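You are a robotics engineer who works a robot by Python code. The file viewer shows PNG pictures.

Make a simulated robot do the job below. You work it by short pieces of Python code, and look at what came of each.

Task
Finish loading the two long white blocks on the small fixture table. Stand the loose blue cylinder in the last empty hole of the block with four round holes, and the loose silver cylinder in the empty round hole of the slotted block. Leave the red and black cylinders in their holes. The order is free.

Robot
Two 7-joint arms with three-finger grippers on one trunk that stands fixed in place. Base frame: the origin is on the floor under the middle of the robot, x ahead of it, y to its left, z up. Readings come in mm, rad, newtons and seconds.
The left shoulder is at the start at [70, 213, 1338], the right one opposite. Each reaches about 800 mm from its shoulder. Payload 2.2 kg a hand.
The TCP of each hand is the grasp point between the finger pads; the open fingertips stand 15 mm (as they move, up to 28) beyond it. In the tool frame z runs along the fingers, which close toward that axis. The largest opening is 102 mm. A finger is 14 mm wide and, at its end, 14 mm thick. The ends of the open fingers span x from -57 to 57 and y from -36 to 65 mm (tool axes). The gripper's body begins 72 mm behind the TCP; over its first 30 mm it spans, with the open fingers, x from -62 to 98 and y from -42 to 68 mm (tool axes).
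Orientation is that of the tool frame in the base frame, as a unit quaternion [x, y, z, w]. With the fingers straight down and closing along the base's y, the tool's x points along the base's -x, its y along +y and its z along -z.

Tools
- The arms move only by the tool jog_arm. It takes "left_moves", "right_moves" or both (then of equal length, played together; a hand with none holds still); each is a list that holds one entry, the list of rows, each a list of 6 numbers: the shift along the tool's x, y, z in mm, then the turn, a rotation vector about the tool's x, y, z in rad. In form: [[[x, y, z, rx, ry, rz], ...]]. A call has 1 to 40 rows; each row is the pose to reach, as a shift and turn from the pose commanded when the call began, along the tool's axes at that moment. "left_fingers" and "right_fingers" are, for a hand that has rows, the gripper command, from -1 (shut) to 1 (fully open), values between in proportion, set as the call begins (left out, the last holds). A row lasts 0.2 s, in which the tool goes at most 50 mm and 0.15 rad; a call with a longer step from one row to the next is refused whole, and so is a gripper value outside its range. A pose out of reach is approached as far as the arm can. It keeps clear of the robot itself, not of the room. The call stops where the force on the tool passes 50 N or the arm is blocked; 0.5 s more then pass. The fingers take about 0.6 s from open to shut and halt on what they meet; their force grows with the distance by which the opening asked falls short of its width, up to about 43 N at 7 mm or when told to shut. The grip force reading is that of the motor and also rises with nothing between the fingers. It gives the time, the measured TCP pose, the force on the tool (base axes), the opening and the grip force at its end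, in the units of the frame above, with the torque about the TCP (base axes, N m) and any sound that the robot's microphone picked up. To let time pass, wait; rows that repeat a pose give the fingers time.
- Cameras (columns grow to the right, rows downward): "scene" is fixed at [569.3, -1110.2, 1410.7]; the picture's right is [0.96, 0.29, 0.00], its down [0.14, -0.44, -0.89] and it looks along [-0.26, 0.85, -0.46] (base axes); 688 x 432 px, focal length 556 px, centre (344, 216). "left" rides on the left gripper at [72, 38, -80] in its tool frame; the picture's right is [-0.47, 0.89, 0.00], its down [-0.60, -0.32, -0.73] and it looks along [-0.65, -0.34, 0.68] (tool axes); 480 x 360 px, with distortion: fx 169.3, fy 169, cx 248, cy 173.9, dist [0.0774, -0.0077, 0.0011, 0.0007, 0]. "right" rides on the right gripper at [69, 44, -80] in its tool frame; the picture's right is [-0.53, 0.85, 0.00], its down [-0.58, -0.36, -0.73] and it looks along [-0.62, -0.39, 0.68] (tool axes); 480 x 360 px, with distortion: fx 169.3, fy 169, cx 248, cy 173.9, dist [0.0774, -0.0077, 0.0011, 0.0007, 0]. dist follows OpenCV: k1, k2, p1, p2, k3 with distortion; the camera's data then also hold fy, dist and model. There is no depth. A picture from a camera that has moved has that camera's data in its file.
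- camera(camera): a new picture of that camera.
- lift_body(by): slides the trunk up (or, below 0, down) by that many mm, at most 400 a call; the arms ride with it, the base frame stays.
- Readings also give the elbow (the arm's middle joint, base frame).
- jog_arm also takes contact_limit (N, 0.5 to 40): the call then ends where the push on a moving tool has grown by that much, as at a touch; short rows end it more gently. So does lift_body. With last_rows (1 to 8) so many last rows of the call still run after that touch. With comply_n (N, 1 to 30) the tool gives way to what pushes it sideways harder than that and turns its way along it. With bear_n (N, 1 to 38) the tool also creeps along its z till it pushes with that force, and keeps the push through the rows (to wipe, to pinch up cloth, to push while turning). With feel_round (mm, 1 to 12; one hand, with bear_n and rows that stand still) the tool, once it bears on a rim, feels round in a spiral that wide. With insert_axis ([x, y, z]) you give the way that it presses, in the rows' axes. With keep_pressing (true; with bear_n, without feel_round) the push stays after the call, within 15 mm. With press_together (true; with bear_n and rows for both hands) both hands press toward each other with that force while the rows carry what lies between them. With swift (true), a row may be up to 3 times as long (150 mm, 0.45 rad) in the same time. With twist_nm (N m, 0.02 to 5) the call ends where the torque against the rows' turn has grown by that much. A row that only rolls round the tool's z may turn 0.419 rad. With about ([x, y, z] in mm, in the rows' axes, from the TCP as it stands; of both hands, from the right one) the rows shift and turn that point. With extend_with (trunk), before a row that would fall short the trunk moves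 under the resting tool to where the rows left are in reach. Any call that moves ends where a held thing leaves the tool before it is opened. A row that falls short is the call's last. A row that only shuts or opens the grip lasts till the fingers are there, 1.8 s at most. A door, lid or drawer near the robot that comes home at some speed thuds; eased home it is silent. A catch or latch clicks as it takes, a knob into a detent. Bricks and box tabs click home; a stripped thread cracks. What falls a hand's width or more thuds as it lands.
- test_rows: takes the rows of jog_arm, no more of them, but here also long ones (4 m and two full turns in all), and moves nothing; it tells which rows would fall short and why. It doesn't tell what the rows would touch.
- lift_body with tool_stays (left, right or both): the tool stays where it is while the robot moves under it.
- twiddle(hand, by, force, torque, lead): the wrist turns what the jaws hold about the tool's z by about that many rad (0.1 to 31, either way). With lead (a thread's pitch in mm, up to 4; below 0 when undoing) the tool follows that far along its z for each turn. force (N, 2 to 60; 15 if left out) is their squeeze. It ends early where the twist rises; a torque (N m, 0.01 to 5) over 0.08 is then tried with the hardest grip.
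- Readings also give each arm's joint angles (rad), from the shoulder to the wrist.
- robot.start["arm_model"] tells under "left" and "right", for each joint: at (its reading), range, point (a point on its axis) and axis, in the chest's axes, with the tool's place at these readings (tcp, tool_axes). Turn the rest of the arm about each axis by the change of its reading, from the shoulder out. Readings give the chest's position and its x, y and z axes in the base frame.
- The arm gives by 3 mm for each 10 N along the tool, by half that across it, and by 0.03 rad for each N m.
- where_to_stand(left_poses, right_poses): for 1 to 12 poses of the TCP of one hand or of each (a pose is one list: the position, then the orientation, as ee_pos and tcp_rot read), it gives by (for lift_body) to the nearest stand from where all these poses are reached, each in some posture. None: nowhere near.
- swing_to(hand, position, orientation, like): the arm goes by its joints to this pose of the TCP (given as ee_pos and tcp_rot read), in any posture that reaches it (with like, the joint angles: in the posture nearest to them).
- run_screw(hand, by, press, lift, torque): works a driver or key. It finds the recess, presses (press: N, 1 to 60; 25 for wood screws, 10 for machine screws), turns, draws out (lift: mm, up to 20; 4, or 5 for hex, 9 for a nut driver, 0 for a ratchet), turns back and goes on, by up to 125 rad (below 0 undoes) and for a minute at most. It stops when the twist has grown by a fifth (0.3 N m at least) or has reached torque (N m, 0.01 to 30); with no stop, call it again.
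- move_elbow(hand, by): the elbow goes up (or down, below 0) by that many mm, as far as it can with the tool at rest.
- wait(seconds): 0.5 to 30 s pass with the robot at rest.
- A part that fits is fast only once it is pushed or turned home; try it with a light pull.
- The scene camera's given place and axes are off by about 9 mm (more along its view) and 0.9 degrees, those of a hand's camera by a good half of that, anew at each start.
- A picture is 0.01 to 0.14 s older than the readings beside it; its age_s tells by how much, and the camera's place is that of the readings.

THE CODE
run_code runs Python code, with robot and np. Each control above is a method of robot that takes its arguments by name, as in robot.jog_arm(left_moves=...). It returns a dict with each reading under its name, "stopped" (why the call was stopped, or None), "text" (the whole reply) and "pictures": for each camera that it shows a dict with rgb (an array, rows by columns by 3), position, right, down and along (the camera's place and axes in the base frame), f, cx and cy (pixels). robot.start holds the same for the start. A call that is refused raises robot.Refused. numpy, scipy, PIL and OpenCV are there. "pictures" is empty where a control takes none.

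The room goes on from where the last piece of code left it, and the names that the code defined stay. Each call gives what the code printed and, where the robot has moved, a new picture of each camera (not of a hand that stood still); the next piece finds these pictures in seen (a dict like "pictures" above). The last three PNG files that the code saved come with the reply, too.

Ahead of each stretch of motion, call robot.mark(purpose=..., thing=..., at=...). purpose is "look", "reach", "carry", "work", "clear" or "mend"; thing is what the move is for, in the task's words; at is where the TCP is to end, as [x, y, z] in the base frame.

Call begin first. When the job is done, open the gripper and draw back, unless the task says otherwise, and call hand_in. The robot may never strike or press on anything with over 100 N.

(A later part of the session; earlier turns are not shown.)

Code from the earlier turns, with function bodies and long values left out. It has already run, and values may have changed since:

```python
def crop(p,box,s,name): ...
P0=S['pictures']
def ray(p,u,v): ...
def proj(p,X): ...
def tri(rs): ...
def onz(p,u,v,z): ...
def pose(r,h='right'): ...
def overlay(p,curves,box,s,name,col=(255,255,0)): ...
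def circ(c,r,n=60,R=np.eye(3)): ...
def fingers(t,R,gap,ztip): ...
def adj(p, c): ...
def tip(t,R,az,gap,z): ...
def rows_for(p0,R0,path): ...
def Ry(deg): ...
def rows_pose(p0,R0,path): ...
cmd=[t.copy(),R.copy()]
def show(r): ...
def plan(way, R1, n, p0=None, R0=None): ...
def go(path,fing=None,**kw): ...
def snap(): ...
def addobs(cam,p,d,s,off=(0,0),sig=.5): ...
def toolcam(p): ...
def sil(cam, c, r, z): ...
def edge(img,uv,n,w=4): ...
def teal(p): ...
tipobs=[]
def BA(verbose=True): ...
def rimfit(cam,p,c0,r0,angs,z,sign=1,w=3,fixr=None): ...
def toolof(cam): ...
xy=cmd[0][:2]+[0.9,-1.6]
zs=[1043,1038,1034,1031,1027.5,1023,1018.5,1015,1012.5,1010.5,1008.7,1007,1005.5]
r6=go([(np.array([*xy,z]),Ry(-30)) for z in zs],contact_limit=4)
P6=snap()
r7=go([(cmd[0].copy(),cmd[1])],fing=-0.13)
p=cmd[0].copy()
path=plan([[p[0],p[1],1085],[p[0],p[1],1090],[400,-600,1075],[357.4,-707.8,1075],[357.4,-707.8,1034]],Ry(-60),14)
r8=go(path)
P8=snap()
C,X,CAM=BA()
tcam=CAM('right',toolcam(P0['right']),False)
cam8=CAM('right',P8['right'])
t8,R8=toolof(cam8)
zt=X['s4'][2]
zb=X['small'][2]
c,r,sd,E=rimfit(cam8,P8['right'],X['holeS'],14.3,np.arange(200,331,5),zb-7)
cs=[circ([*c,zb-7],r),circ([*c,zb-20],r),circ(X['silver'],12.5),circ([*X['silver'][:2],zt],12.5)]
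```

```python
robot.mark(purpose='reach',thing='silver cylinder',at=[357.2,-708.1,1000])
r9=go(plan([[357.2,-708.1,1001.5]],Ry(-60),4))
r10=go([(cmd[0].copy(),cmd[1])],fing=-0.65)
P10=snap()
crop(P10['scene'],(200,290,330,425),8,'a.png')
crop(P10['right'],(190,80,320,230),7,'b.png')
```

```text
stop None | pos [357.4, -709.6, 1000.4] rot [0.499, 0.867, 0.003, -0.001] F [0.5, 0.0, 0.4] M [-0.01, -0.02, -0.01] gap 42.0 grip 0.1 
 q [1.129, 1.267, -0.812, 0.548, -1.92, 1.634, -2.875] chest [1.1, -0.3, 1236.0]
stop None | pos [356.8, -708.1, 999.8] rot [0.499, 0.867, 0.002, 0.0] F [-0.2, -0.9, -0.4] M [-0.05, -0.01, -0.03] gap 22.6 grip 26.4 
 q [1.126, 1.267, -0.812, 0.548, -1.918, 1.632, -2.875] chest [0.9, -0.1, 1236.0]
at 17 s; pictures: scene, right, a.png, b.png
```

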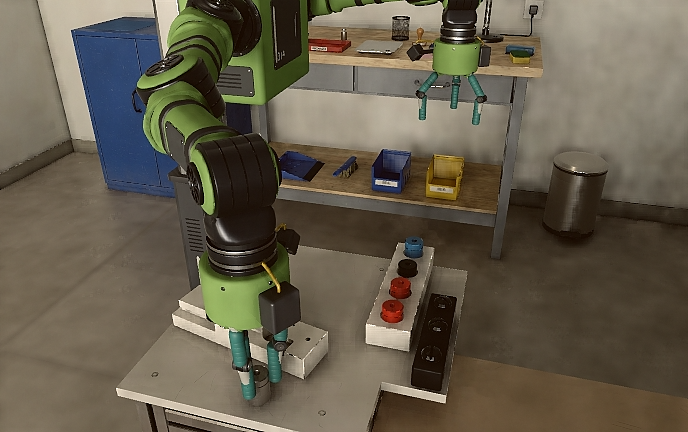

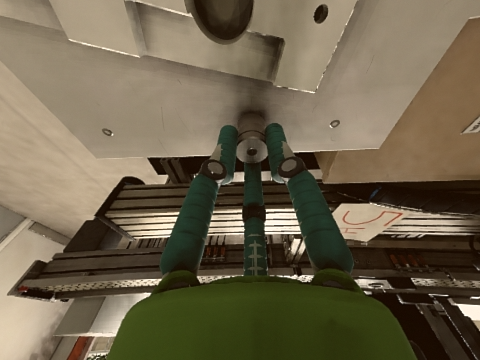

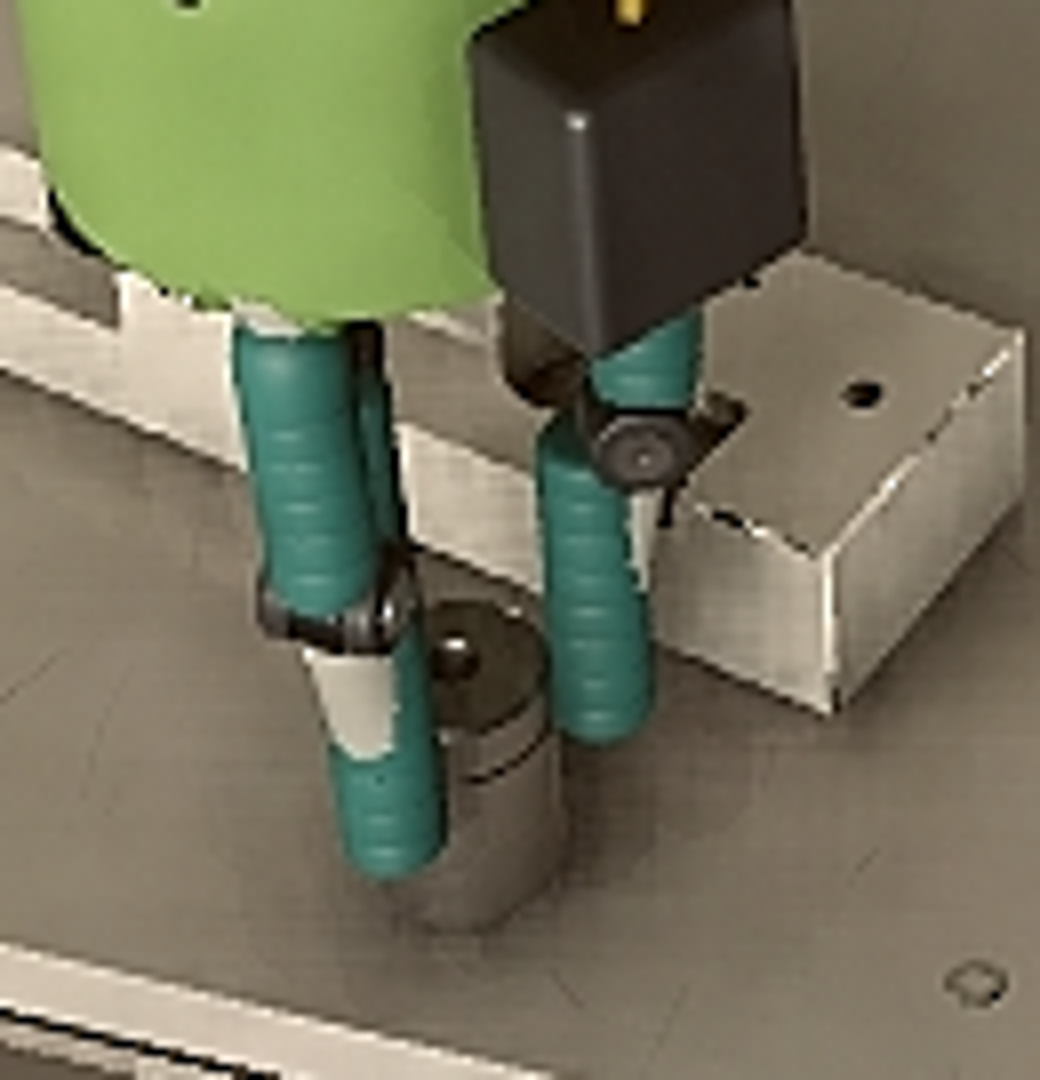

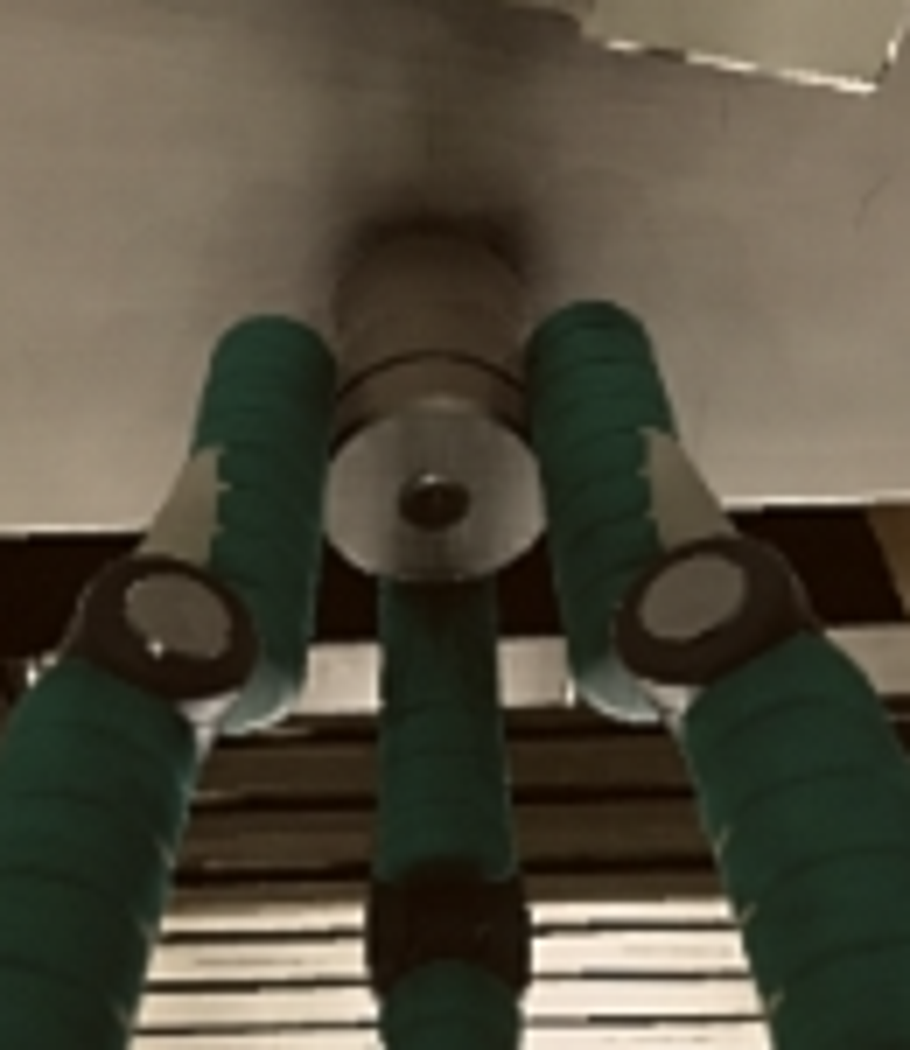

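```python
o,d=ray(tcam,433/7+190,499/7+80)
s=-(o[:2]@d[:2])/(d[:2]@d[:2]);topS=o+s*d;print('silver top in tool',topS)
robot.mark(purpose='carry',thing='silver cylinder',at=[345.8,-631.7,1009])
path=plan([[357.2,-708.1,1062],[357.2,-708.1,1066],[345.8,-631.7,1064],[345.8,-631.7,1043]],Ry(-60),7)
for a,b in path: print(a.round(1),end=' ')
r11=go(path)
P11=snap()
crop(P11['scene'],(220,260,335,385),8,'a.png')
crop(P11['right'],(190,60,320,210),8,'b.png')
```

```text
silver top in tool [-0.05112248  0.08610024 16.06530295]
[ 357.2 -708.1 1010.9] [ 357.1 -707.4 1028.9] [ 355.9 -699.7 1051.1] [ 352.4 -676.1 1060. ] [ 348.9 -652.6 1057.7] [ 346.5 -636.3 1050.8] [ 345.8 -631.7 1043. ] stop stopped in row 7 (right hand): the held thing left the tool; the commanded pose is now the measured one | pos [346.1, -631.2, 1039.5] rot [0.5, 0.866, 0.002, 0.0] F [-1.0, 0.5, 0.4] M [-0.02, -0.02, 0.04] gap 16.0 grip 0.0 
 q [0.904, 1.602, -0.869, 1.267, -1.559, 1.609, -2.423] chest [1.1, -0.3, 1236.0]
at 20 s; pictures: scene, right, a.png, b.png
```

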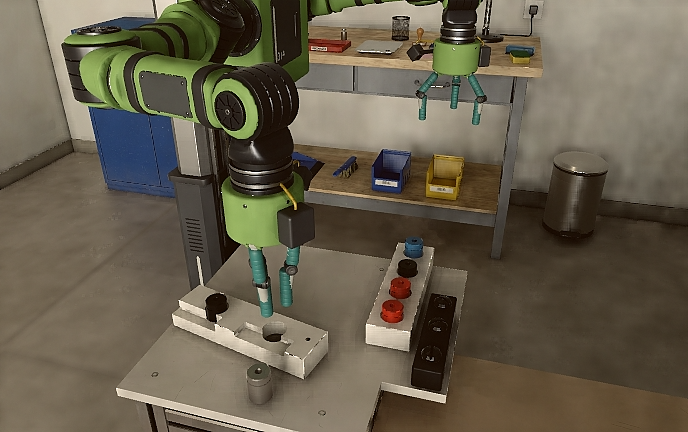

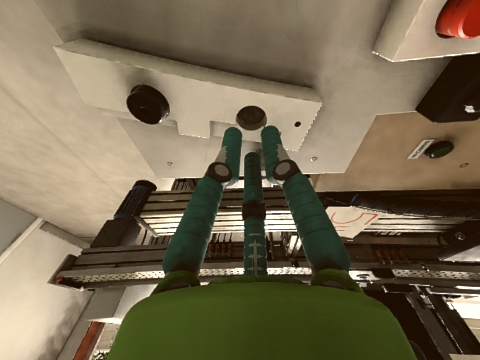

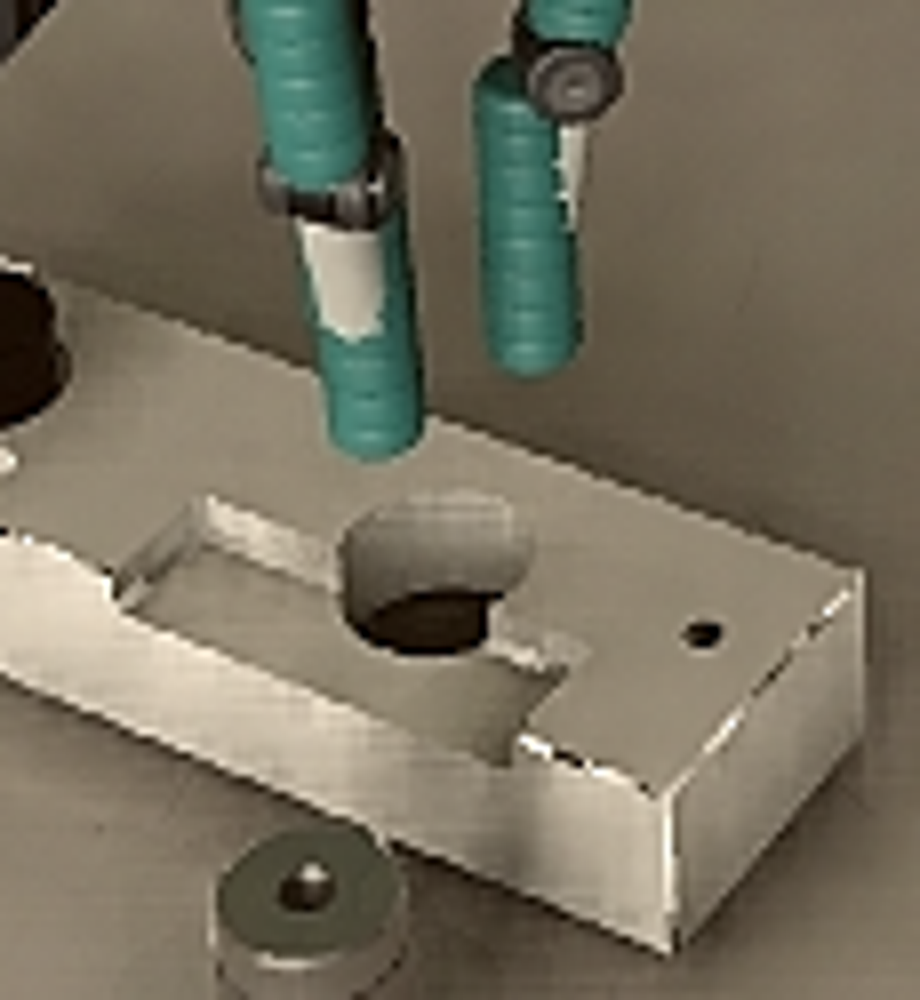

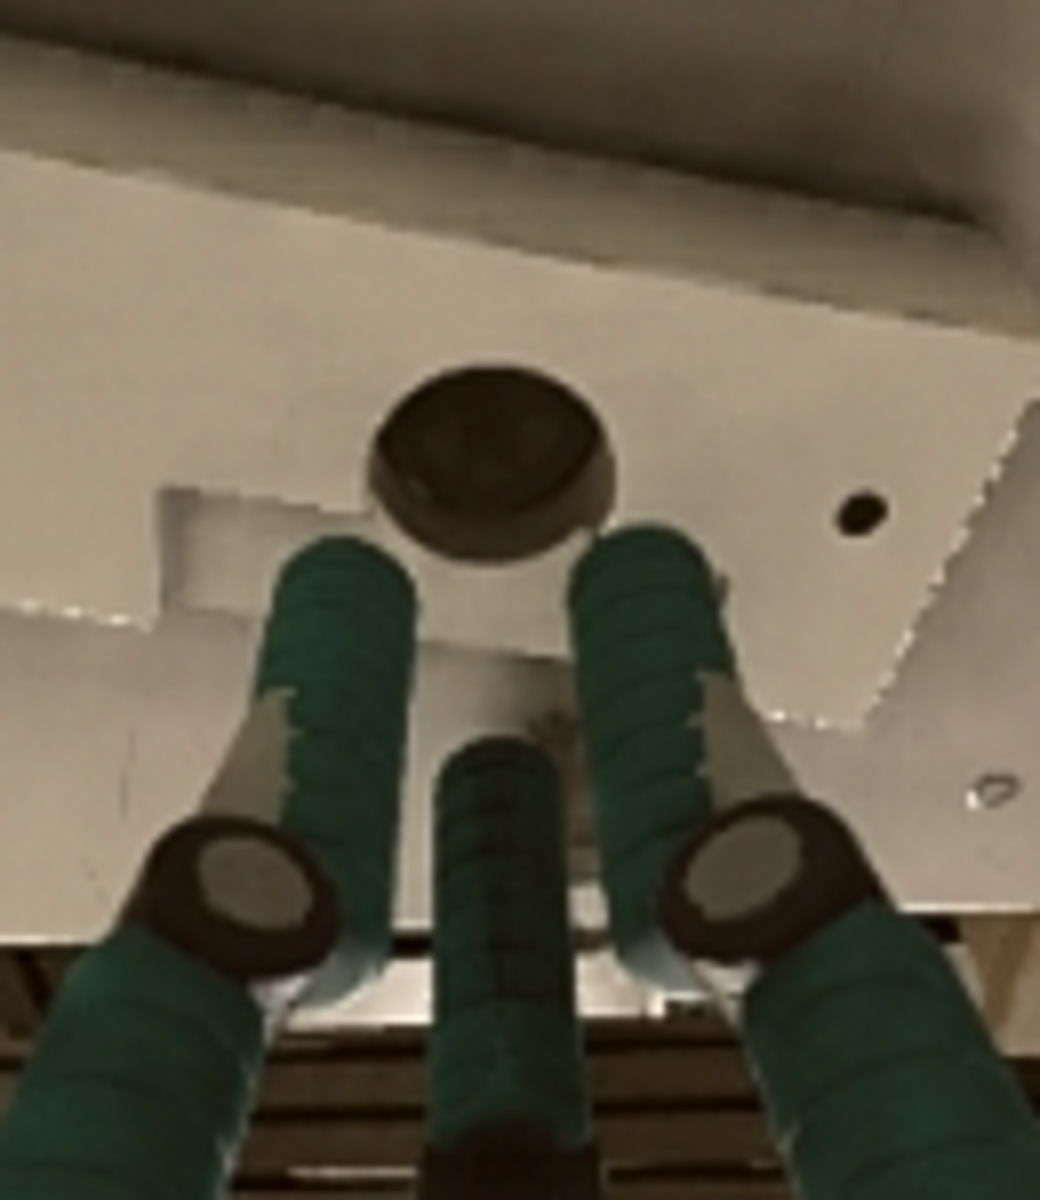

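```python
print(r10['text']);print();print(r11['text'])
rr=robot.camera(camera='scene');print(rr['text'][:600])
addobs('right',P11['right'],{'small':(862,513),'s4':(995,790)},8,(190,60))
addobs('right',P10['right'],{'small':(321,13.5),'s4':(335,124),'s3':(107.7,132)},1,sig=.7)
C,X,CAM=BA()
tcam=CAM('right',toolcam(P0['right']),False)
sc=CAM('scene',P11['scene'])
sil2=onz(sc,220+307/8,260+890/8,X['silver'][2]);print('silver now',sil2)
print('silver in grip',onz(sc,200+454/8,290+657/8,X['silver'][2]))
cam11=CAM('right',P11['right']);zb=X['small'][2]
c,r,sd,E=rimfit(cam11,P11['right'],X['holeS'],14.3,np.arange(-20,190,5),zb);print('hole',c,r,sd);holeS=c.copy()
t11,R11=toolof(cam11);print(t11,R11[:,2])
overlay(sc,[circ(sil2,12.5),circ([*sil2[:2],X['s4'][2]],12.5),circ([*c,zb],r)],(230,305,310,415),10,'a.png')
overlay(cam11,[circ(sil2,12.5),circ([*sil2[:2],X['s4'][2]],12.5),circ([*c,zb],r),circ([*c,zb-20],r)],(210,90,300,190),10,'b.png')
```

```text
time_s: 17.4
left_ee_pos: [474.3, -44.2, 1077.4]
left_tcp_rot: [0.0, 1.0, 0.0, 0.001]
left_ft_force: [-0.2, -0.6, 0.4]
left_mean force: [-0.01, 0.14, 0.16]
left_moment: [0.0, -0.01, -0.02]
left_finger_gap: 99.9
left_grip_force: 0.0
left_joint angles: [1.719, 0.096, -1.587, 1.381, 1.717, -1.599, 1.286]
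left_elbow: [369.3, 215.6, 1280.9]
right_ee_pos: [356.8, -708.1, 999.8]
right_tcp_rot: [0.499, 0.867, 0.002, 0.0]
right_ft_force: [-0.2, -0.9, -0.4]
right_mean force: [0.11, 0.09, 0.56]
right_moment: [-0.05, -0.01, -0.03]
right_finger_gap: 22.6
right_grip_force: 26.4
right_joint angles: [1.126, 1.267, -0.812, 0.548, -1.918, 1.632, -2.875]
right_elbow: [178.3, -493.6, 1208.1]
right joints allow a turn about the tool's z of: [5.934, 0.0]
trunk travel left (down, up): [-773.0, 167.0]
chest position: [0.9, -0.1, 1236.0]
chest axes: [[1.0, 0.0, 0.0002], [0.0, 1.0, -0.0002], [-0.0002, 0.0002, 1.0]]

time_s: 19.9
left_ee_pos: [474.4, -44.4, 1077.3]
left_tcp_rot: [0.0, 1.0, 0.0, 0.001]
left_ft_force: [0.5, 0.3, -0.3]
left_moment: [0.0, 0.03, 0.01]
left_finger_gap: 99.9
left_grip_force: 0.0
left_joint angles: [1.719, 0.096, -1.585, 1.381, 1.717, -1.599, 1.286]
left_elbow: [369.3, 215.6, 1280.9]
right_ee_pos: [346.1, -631.2, 1039.5]
right_tcp_rot: [0.5, 0.866, 0.002, 0.0]
right_ft_force: [-1.0, 0.5, 0.4]
right_moment: [-0.02, -0.02, 0.04]
right_finger_gap: 16.0
right_grip_force: 0.0
right_joint angles: [0.904, 1.602, -0.869, 1.267, -1.559, 1.609, -2.423]
right_elbow: [91.1, -515.3, 1240.6]
right joints allow a turn about the tool's z of: [5.411, -0.524]
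trunk travel left (down, up): [-773.0, 167.0]
chest position: [1.1, -0.3, 1236.0]
chest axes: [[1.0, 0.0, 0.0], [0.0, 1.0, 0.0], [0.0, 0.0, 1.0]]
stopped in row 7 (right hand): the held thing left the tool; the commanded pose is now the measured one
taken
cost 52.3411286027398 372
scene [5.1 0.4 8.6] [-0.85  0.5   0.62]
right [-2.7  4.1 -2.4] [ 0.37 -0.26  0.13]
ex [ 1.2780e+00  6.6320e+00  2.7554e+01 -5.0000e-03 -4.0000e-03 -7.8000e-02] [0.212 0.065 0.79  0.004 0.346 0.523]
pp [-0.21  0.06  0.02] [-0.     -0.0017  0.0002]
pp [ 0.29  0.05 -0.39] [0.0002 0.0029 0.0005]
pp [-0.06  0.27  0.43] [-0.0006 -0.0018  0.0002]
pp [-0.11 -0.31 -0.1 ] [ 0.0007 -0.0008  0.0016]
pp [-0.01 -0.21 -0.13] [ 0.0005  0.     -0.0001]
pp [ 0.58  0.04 -0.07] [0.0001 0.001  0.0008]
pp [ 0.21  0.11 -0.05] [-0.0004  0.0007  0.0003]
pp [-0.08 -0.28 -0.08] [ 0.0005  0.0002 -0.0005]
blue [ 236.1 -476.2  988.5] [0.5 0.6 1. ]
blackS [ 260.6 -611.3  990. ] [0.5 0.8 1. ]
red1 [ 473.  -566.7  991.1] [0.8 1.2 0.9]
red2 [ 473.4 -516.2  991.3] [0.7 0.8 0.9]
black [ 473.  -466.6  990.8] [0.8 0.9 0.9]
hole4 [ 473.1 -418.3  978.2] [0.8 0.8 1. ]
small [ 389.3 -637.2  978.4] [0.4 0.5 0.9]
s1 [ 229.3 -429.5  948.2] [0.5 0.6 0.9]
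s2 [ 429.5 -429.4  948.1] [0.6 0.7 0.9]
s3 [ 229.6 -709.5  948.3] [0.6 0.6 0.9]
s4 [ 429.8 -709.4  948.1] [0.5 0.6 0.9]
holeS [ 345.8 -630.7  978.4] [0.8 1.2 1. ]
silver [ 356.9 -708.1  983.2] [0.5 0.7 1. ]
res right red1 [ 0.2 -1. ]
res scene black [-0.3 -1. ]
res right blackS [-0.  -1.3]
silver now [ 358.50818042 -704.92586881  983.16710195]
silver in grip [ 357.38616287 -706.5856107   983.16710195]
hole [ 345.70655415 -631.66265239] 14.43284199937742 0.26281299941293473
[ 345.2380308  -632.09846784 1038.53670768] [ 0.00259368  0.00213121 -0.99999437]
at 20 s; pictures: a.png, b.png
```

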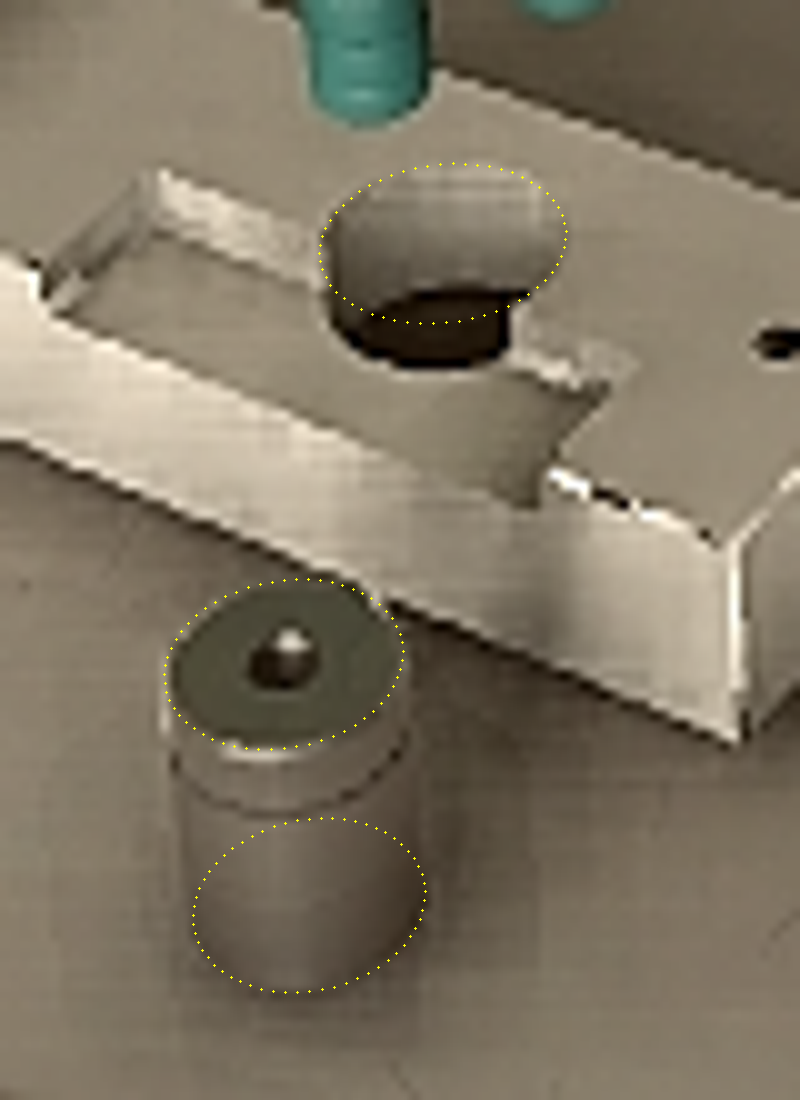

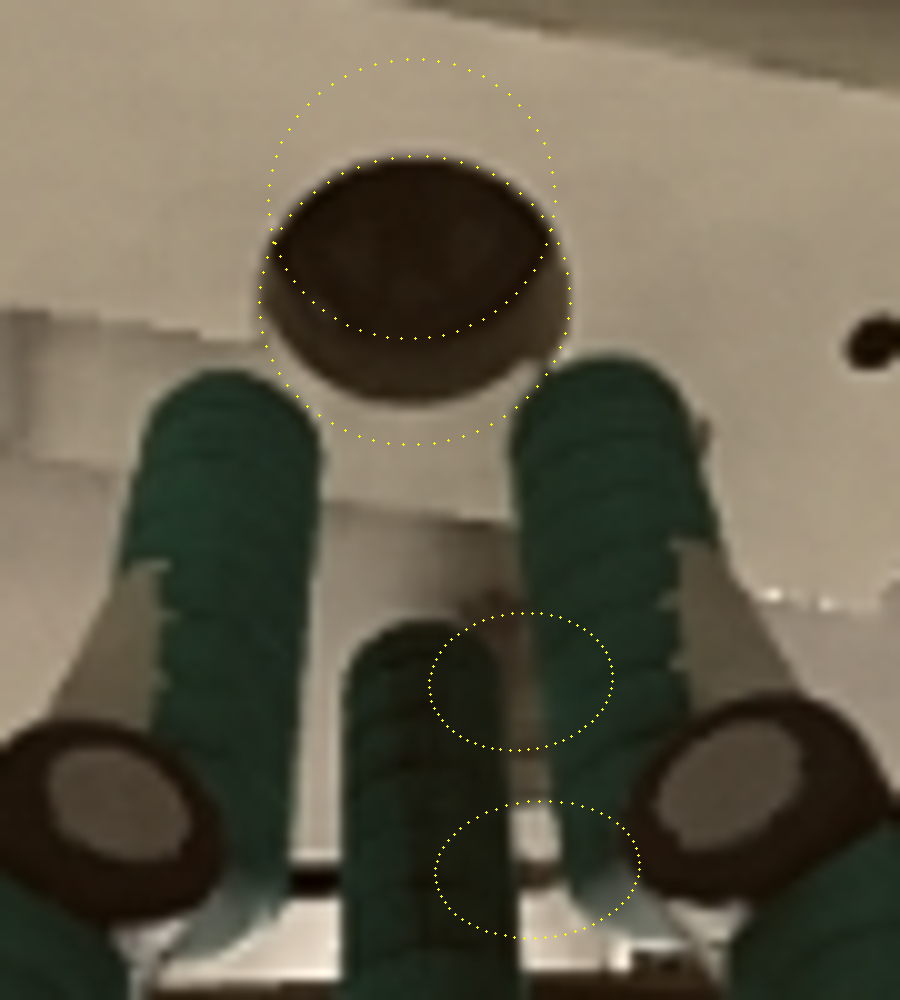

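```python
cam8=CAM('right',P8['right'])
print('block edge',onz(cam8,908/3,226/3,zb),onz(cam8,486/3,132/3,zb))
tg=[358.5,-705.4]
path=plan([[350,-665,1050],[*tg,1055],[*tg,1050],[*tg,994.3]],Ry(-70),9)
for a,b in path: print(a.round(1),end=' ')
tr=robot.test_rows(right_moves=[rows_pose(cmd[0],cmd[1],path)])['text'];print(tr)
assert 'every row' in tr
robot.mark(purpose='mend',thing='silver cylinder',at=[*tg,993])
r12=go(path,fing=-0.15)
P12=snap()
crop(P12['scene'],(200,290,330,425),8,'a.png')
crop(P12['right'],(190,80,320,230),7,'b.png')
```

```text
block edge [ 395.27260171 -670.02209521  978.37245326] [ 302.22342206 -648.96175341  978.37245326]
[ 346.8 -637.  1041.2] [ 348.3 -647.8 1044. ] [ 350.6 -662.7 1047.2] [ 353.7 -680.5 1049. ] [ 357.  -698.  1043.6] [ 358.3 -704.4 1027. ] [ 358.5 -705.3 1011.6] [ 358.5 -705.4 1000.4] [ 358.5 -705.4  994.3] every row is in reach
stop None | pos [359.2, -705.9, 995.3] rot [0.572, 0.82, -0.001, -0.003] F [0.5, -0.1, -0.8] M [-0.03, 0.0, -0.01] gap 41.0 grip 0.1 
 q [1.079, 1.272, -0.777, 0.586, -1.915, 1.63, -2.676] chest [1.5, -0.3, 1236.0]
at 22 s; pictures: scene, right, a.png, b.png
```

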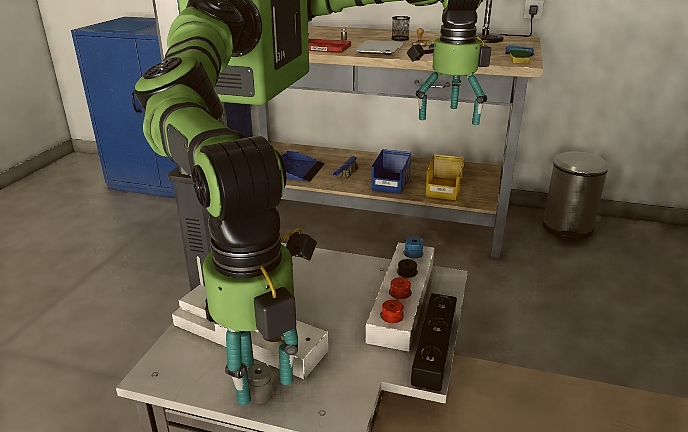

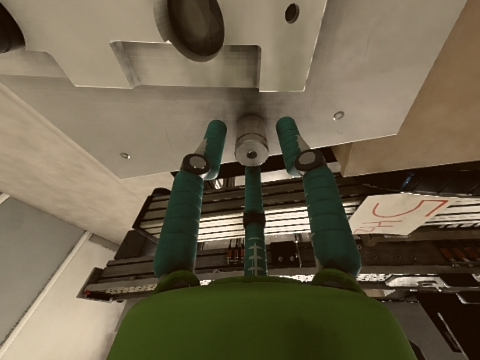

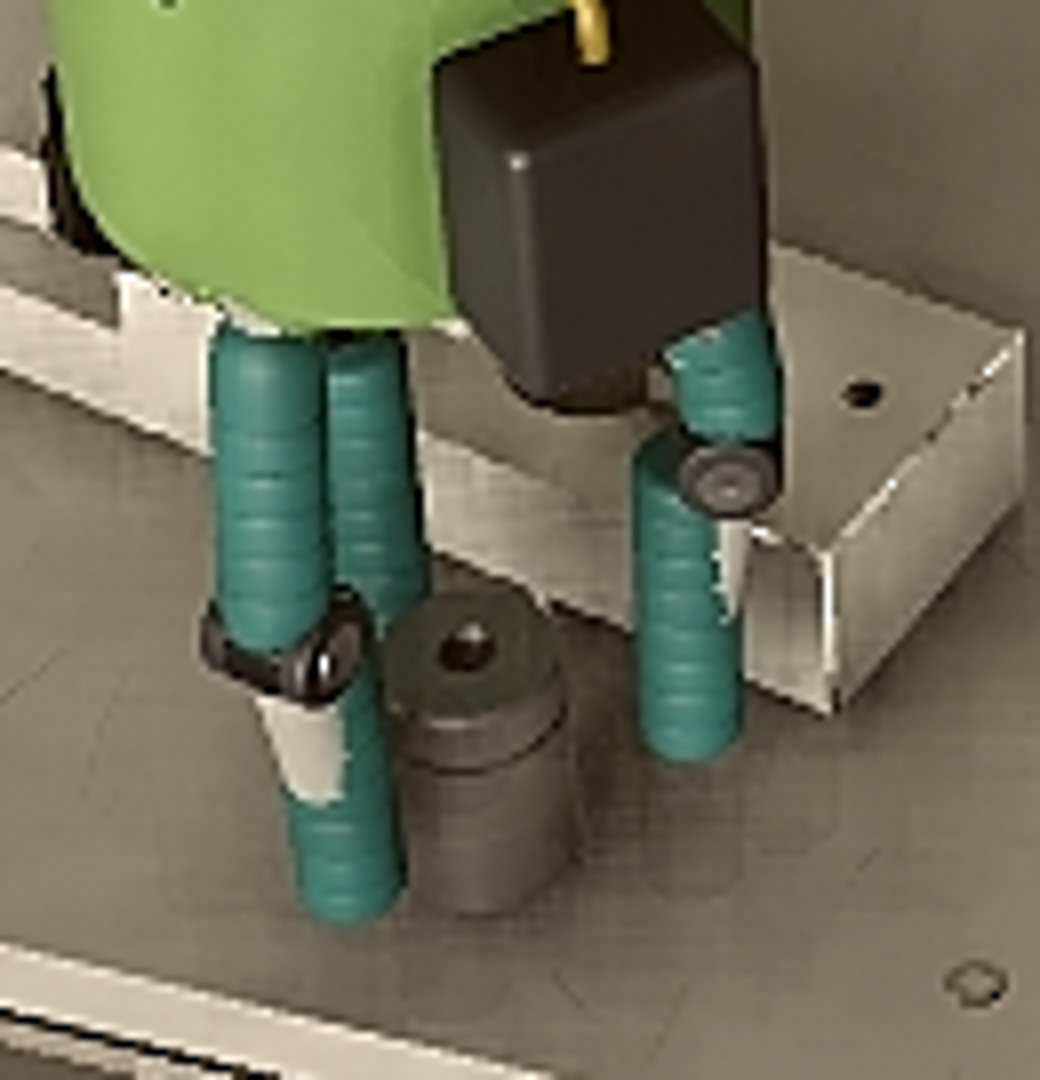

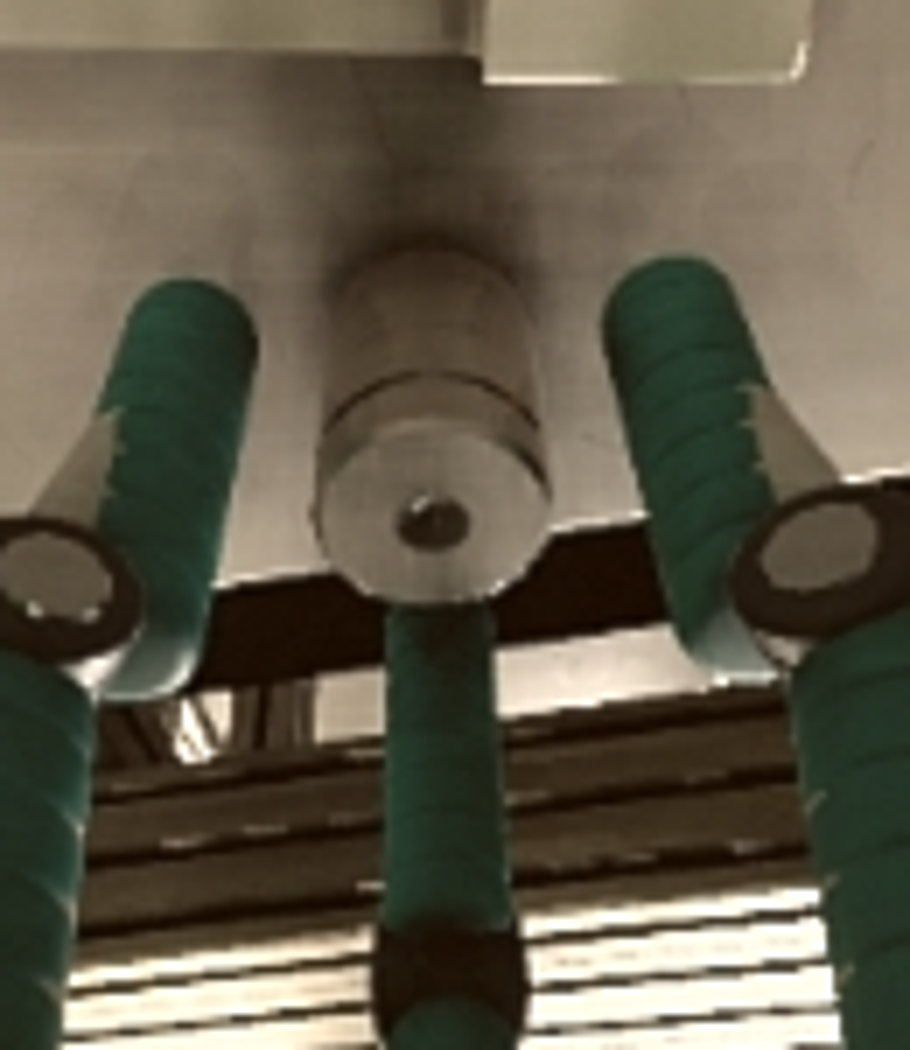

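```python
robot.mark(purpose='mend',thing='silver cylinder',at=[*tg,993])
p=cmd[0]-[0,0,2]
r13=go([(p,cmd[1])]*4,fing=-1)
print(r13.get('right_mean force'))
P13=snap()
crop(P13['scene'],(200,290,330,425),8,'a.png')
crop(P13['right'],(190,80,320,230),7,'b.png')
```

```text
stop None | pos [358.0, -705.3, 992.8] rot [0.573, 0.819, 0.0, 0.0] F [0.1, 0.0, 2.1] M [-0.01, -0.04, 0.01] gap 22.1 grip 43.0 
 q [1.07, 1.276, -0.777, 0.588, -1.908, 1.625, -2.674] chest [0.9, 0.0, 1236.0]
[0.32, -0.38, 1.76]
at 23 s; pictures: scene, right, a.png, b.png
```

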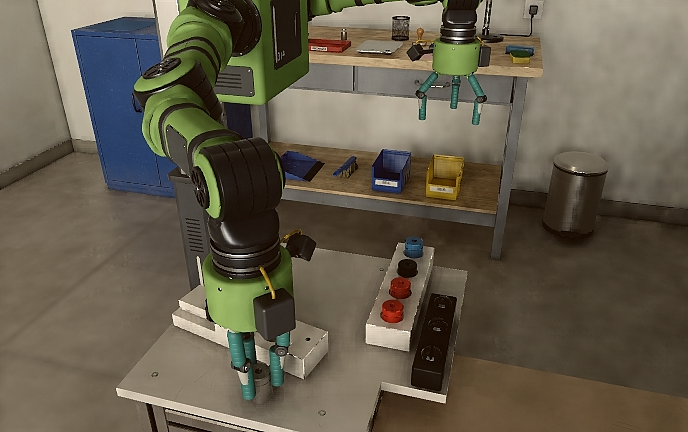

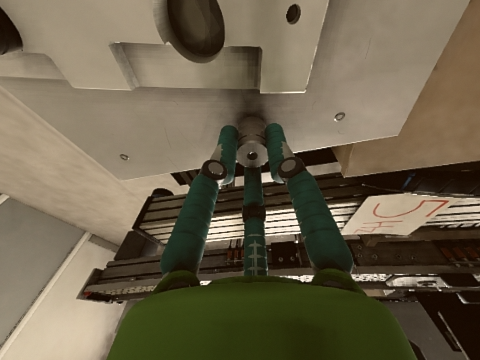

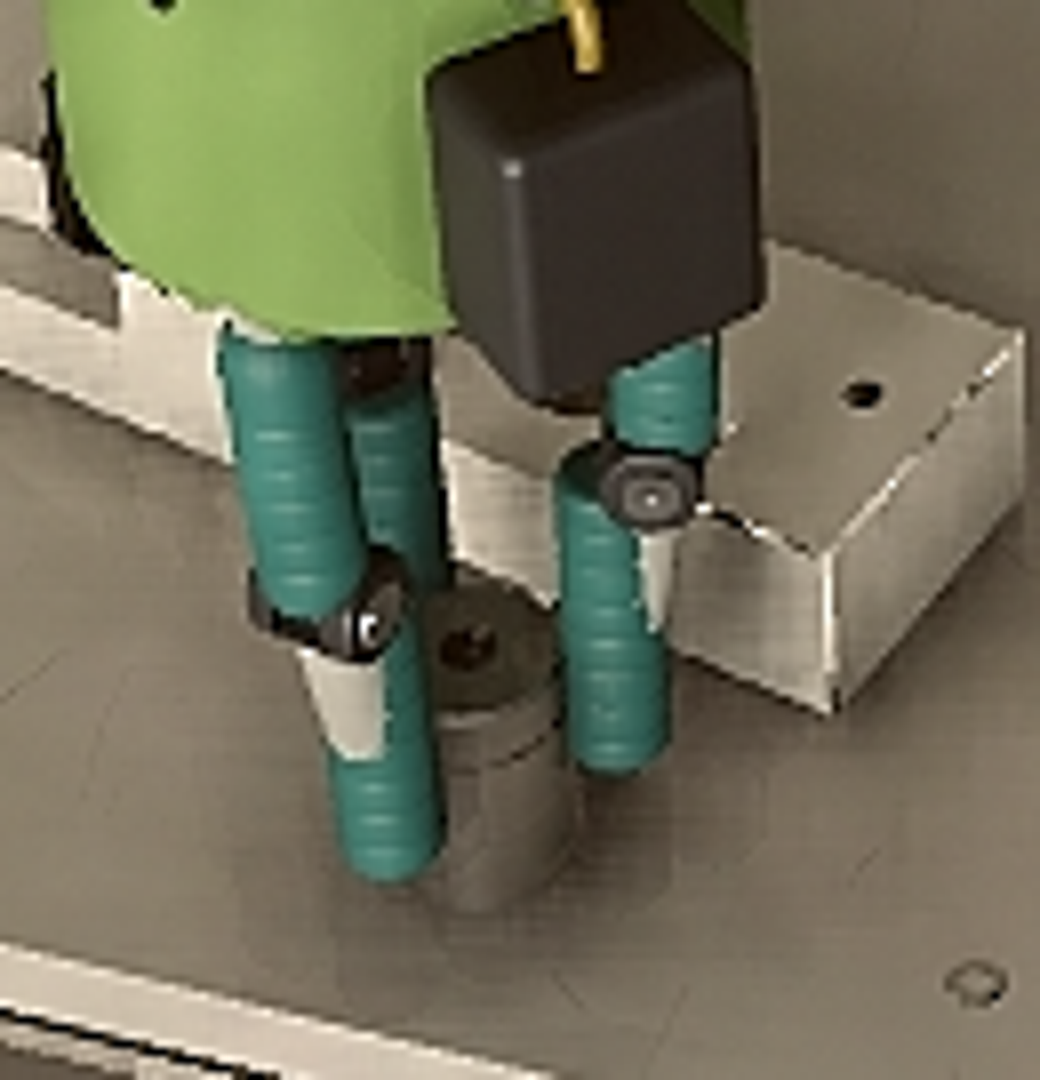

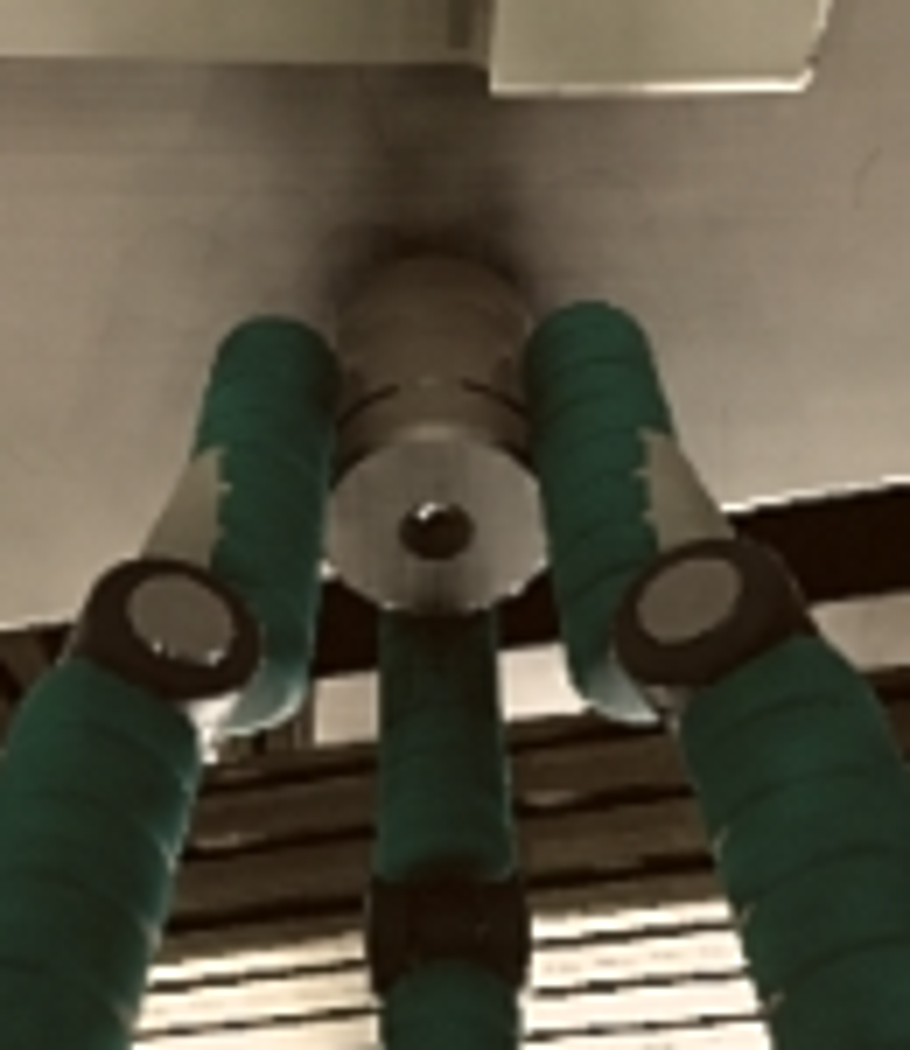

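```python
def topin(u,v):
    o,d=ray(tcam,u,v);s=-(o[:2]@d[:2])/(d[:2]@d[:2]);return o+s*d
print(topin(435/7+190,530/7+80))
robot.mark(purpose='carry',thing='silver cylinder',at=[345.8,-631.7,1007])
r14=go(plan([cmd[0]+[0,0,12]],cmd[1],2))
P14=snap()
crop(P14['scene'],(200,290,330,425),8,'a.png')
crop(P14['right'],(190,80,320,230),7,'b.png')
```

```text
[-0.12100663  0.20470247 11.04702318]
stop None | pos [358.4, -706.0, 1004.7] rot [0.573, 0.82, 0.0, -0.001] F [0.2, -0.2, -1.3] M [-0.03, 0.0, 0.01] gap 22.1 grip 42.7 
 q [1.108, 1.278, -0.78, 0.588, -1.93, 1.653, -2.679] chest [0.9, -0.1, 1236.0]
at 24 s; pictures: scene, right, a.png, b.png
```

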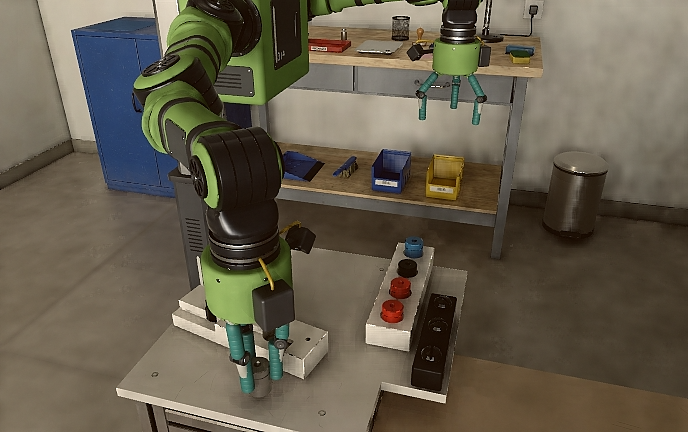

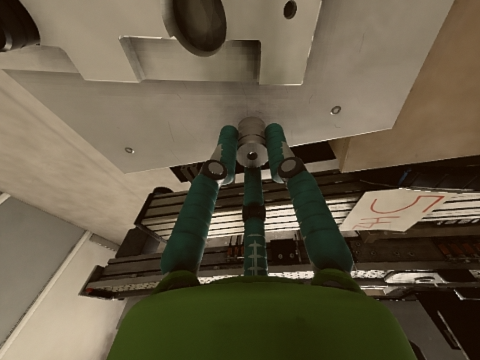

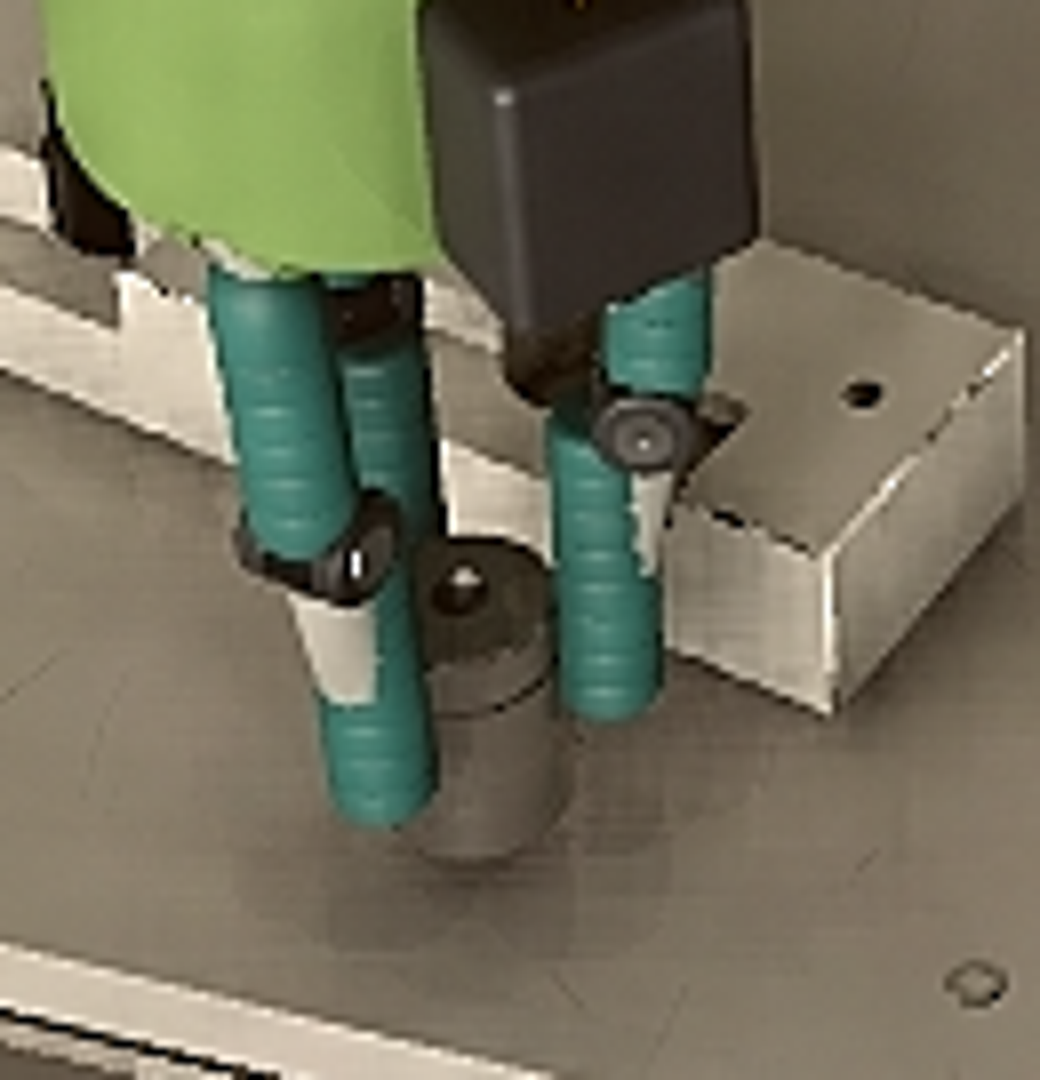

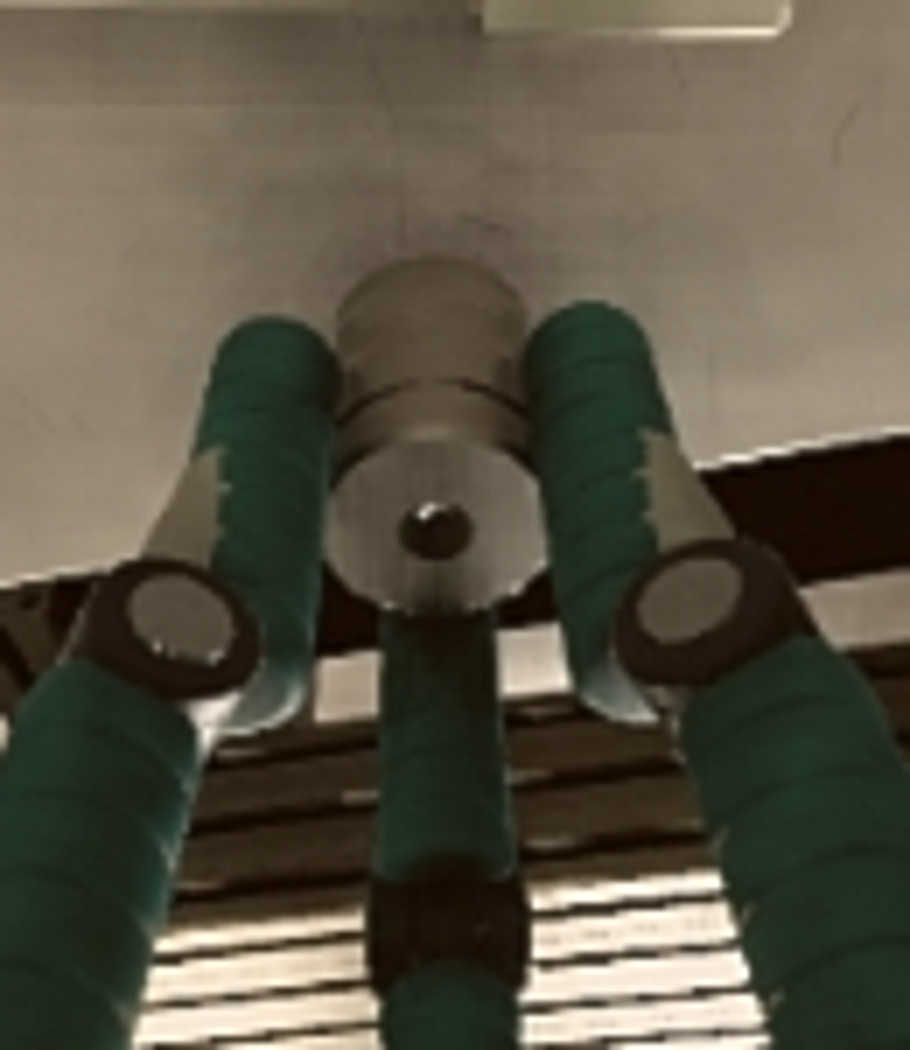

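```python
path=plan([[*tg,1052],[*tg,1054],[*holeS,1054],[*holeS,1037]],Ry(-70),8)
for a,b in path: print(a.round(1),end=' ')
r15=go(path)
P15=snap()
addobs
cam15=CAM('right',P15['right'],False)
t15,R15=toolof(cam15);print('tcp',t15,R15[:,2],'bottom',t15+R15@[0,0,45.8])
c,r,sd,E=rimfit(cam15,P15['right'],holeS,14.4,np.arange(77-55,77+56,5),zb,fixr=14.43);print('hole',c,r,sd)
cs=[circ([*c,zb],r),circ(t15+R15@[0,0,45.8],12.5,60,R15),circ(t15+R15@[0,0,10.8],12.5,60,R15)]
overlay(cam15,cs,(215,90,305,180),11,'a.png')
overlay(CAM('scene',P15['scene']),cs,(245,275,315,355),12,'b.png')
```

```text
[ 358.5 -705.4 1011.1] [ 358.4 -704.9 1023.8] [ 357.5 -699.9 1040.2] [ 354.6 -683.  1049.2] [ 351.2 -663.5 1050. ] [ 348.3 -646.7 1047.4] [ 346.3 -635.1 1042.5] [ 345.7 -631.7 1037. ] stop None | pos [345.7, -631.1, 1038.1] rot [0.573, 0.82, 0.0, -0.002] F [-0.5, -0.5, -0.6] M [0.0, 0.0, 0.01] gap 22.1 grip 42.7 
 q [0.862, 1.602, -0.836, 1.269, -1.559, 1.606, -2.248] chest [1.2, -0.4, 1236.0]
tcp [ 344.9172959  -631.05155307 1037.89132002] [-0.0036288   0.0021495  -0.99999111] bottom [ 344.75109693 -630.95310588  992.09172738]
hole [ 345.49160127 -630.82218461] 14.431071432981721 0.07241658505902493
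at 26 s; pictures: scene, right, a.png, b.png
```

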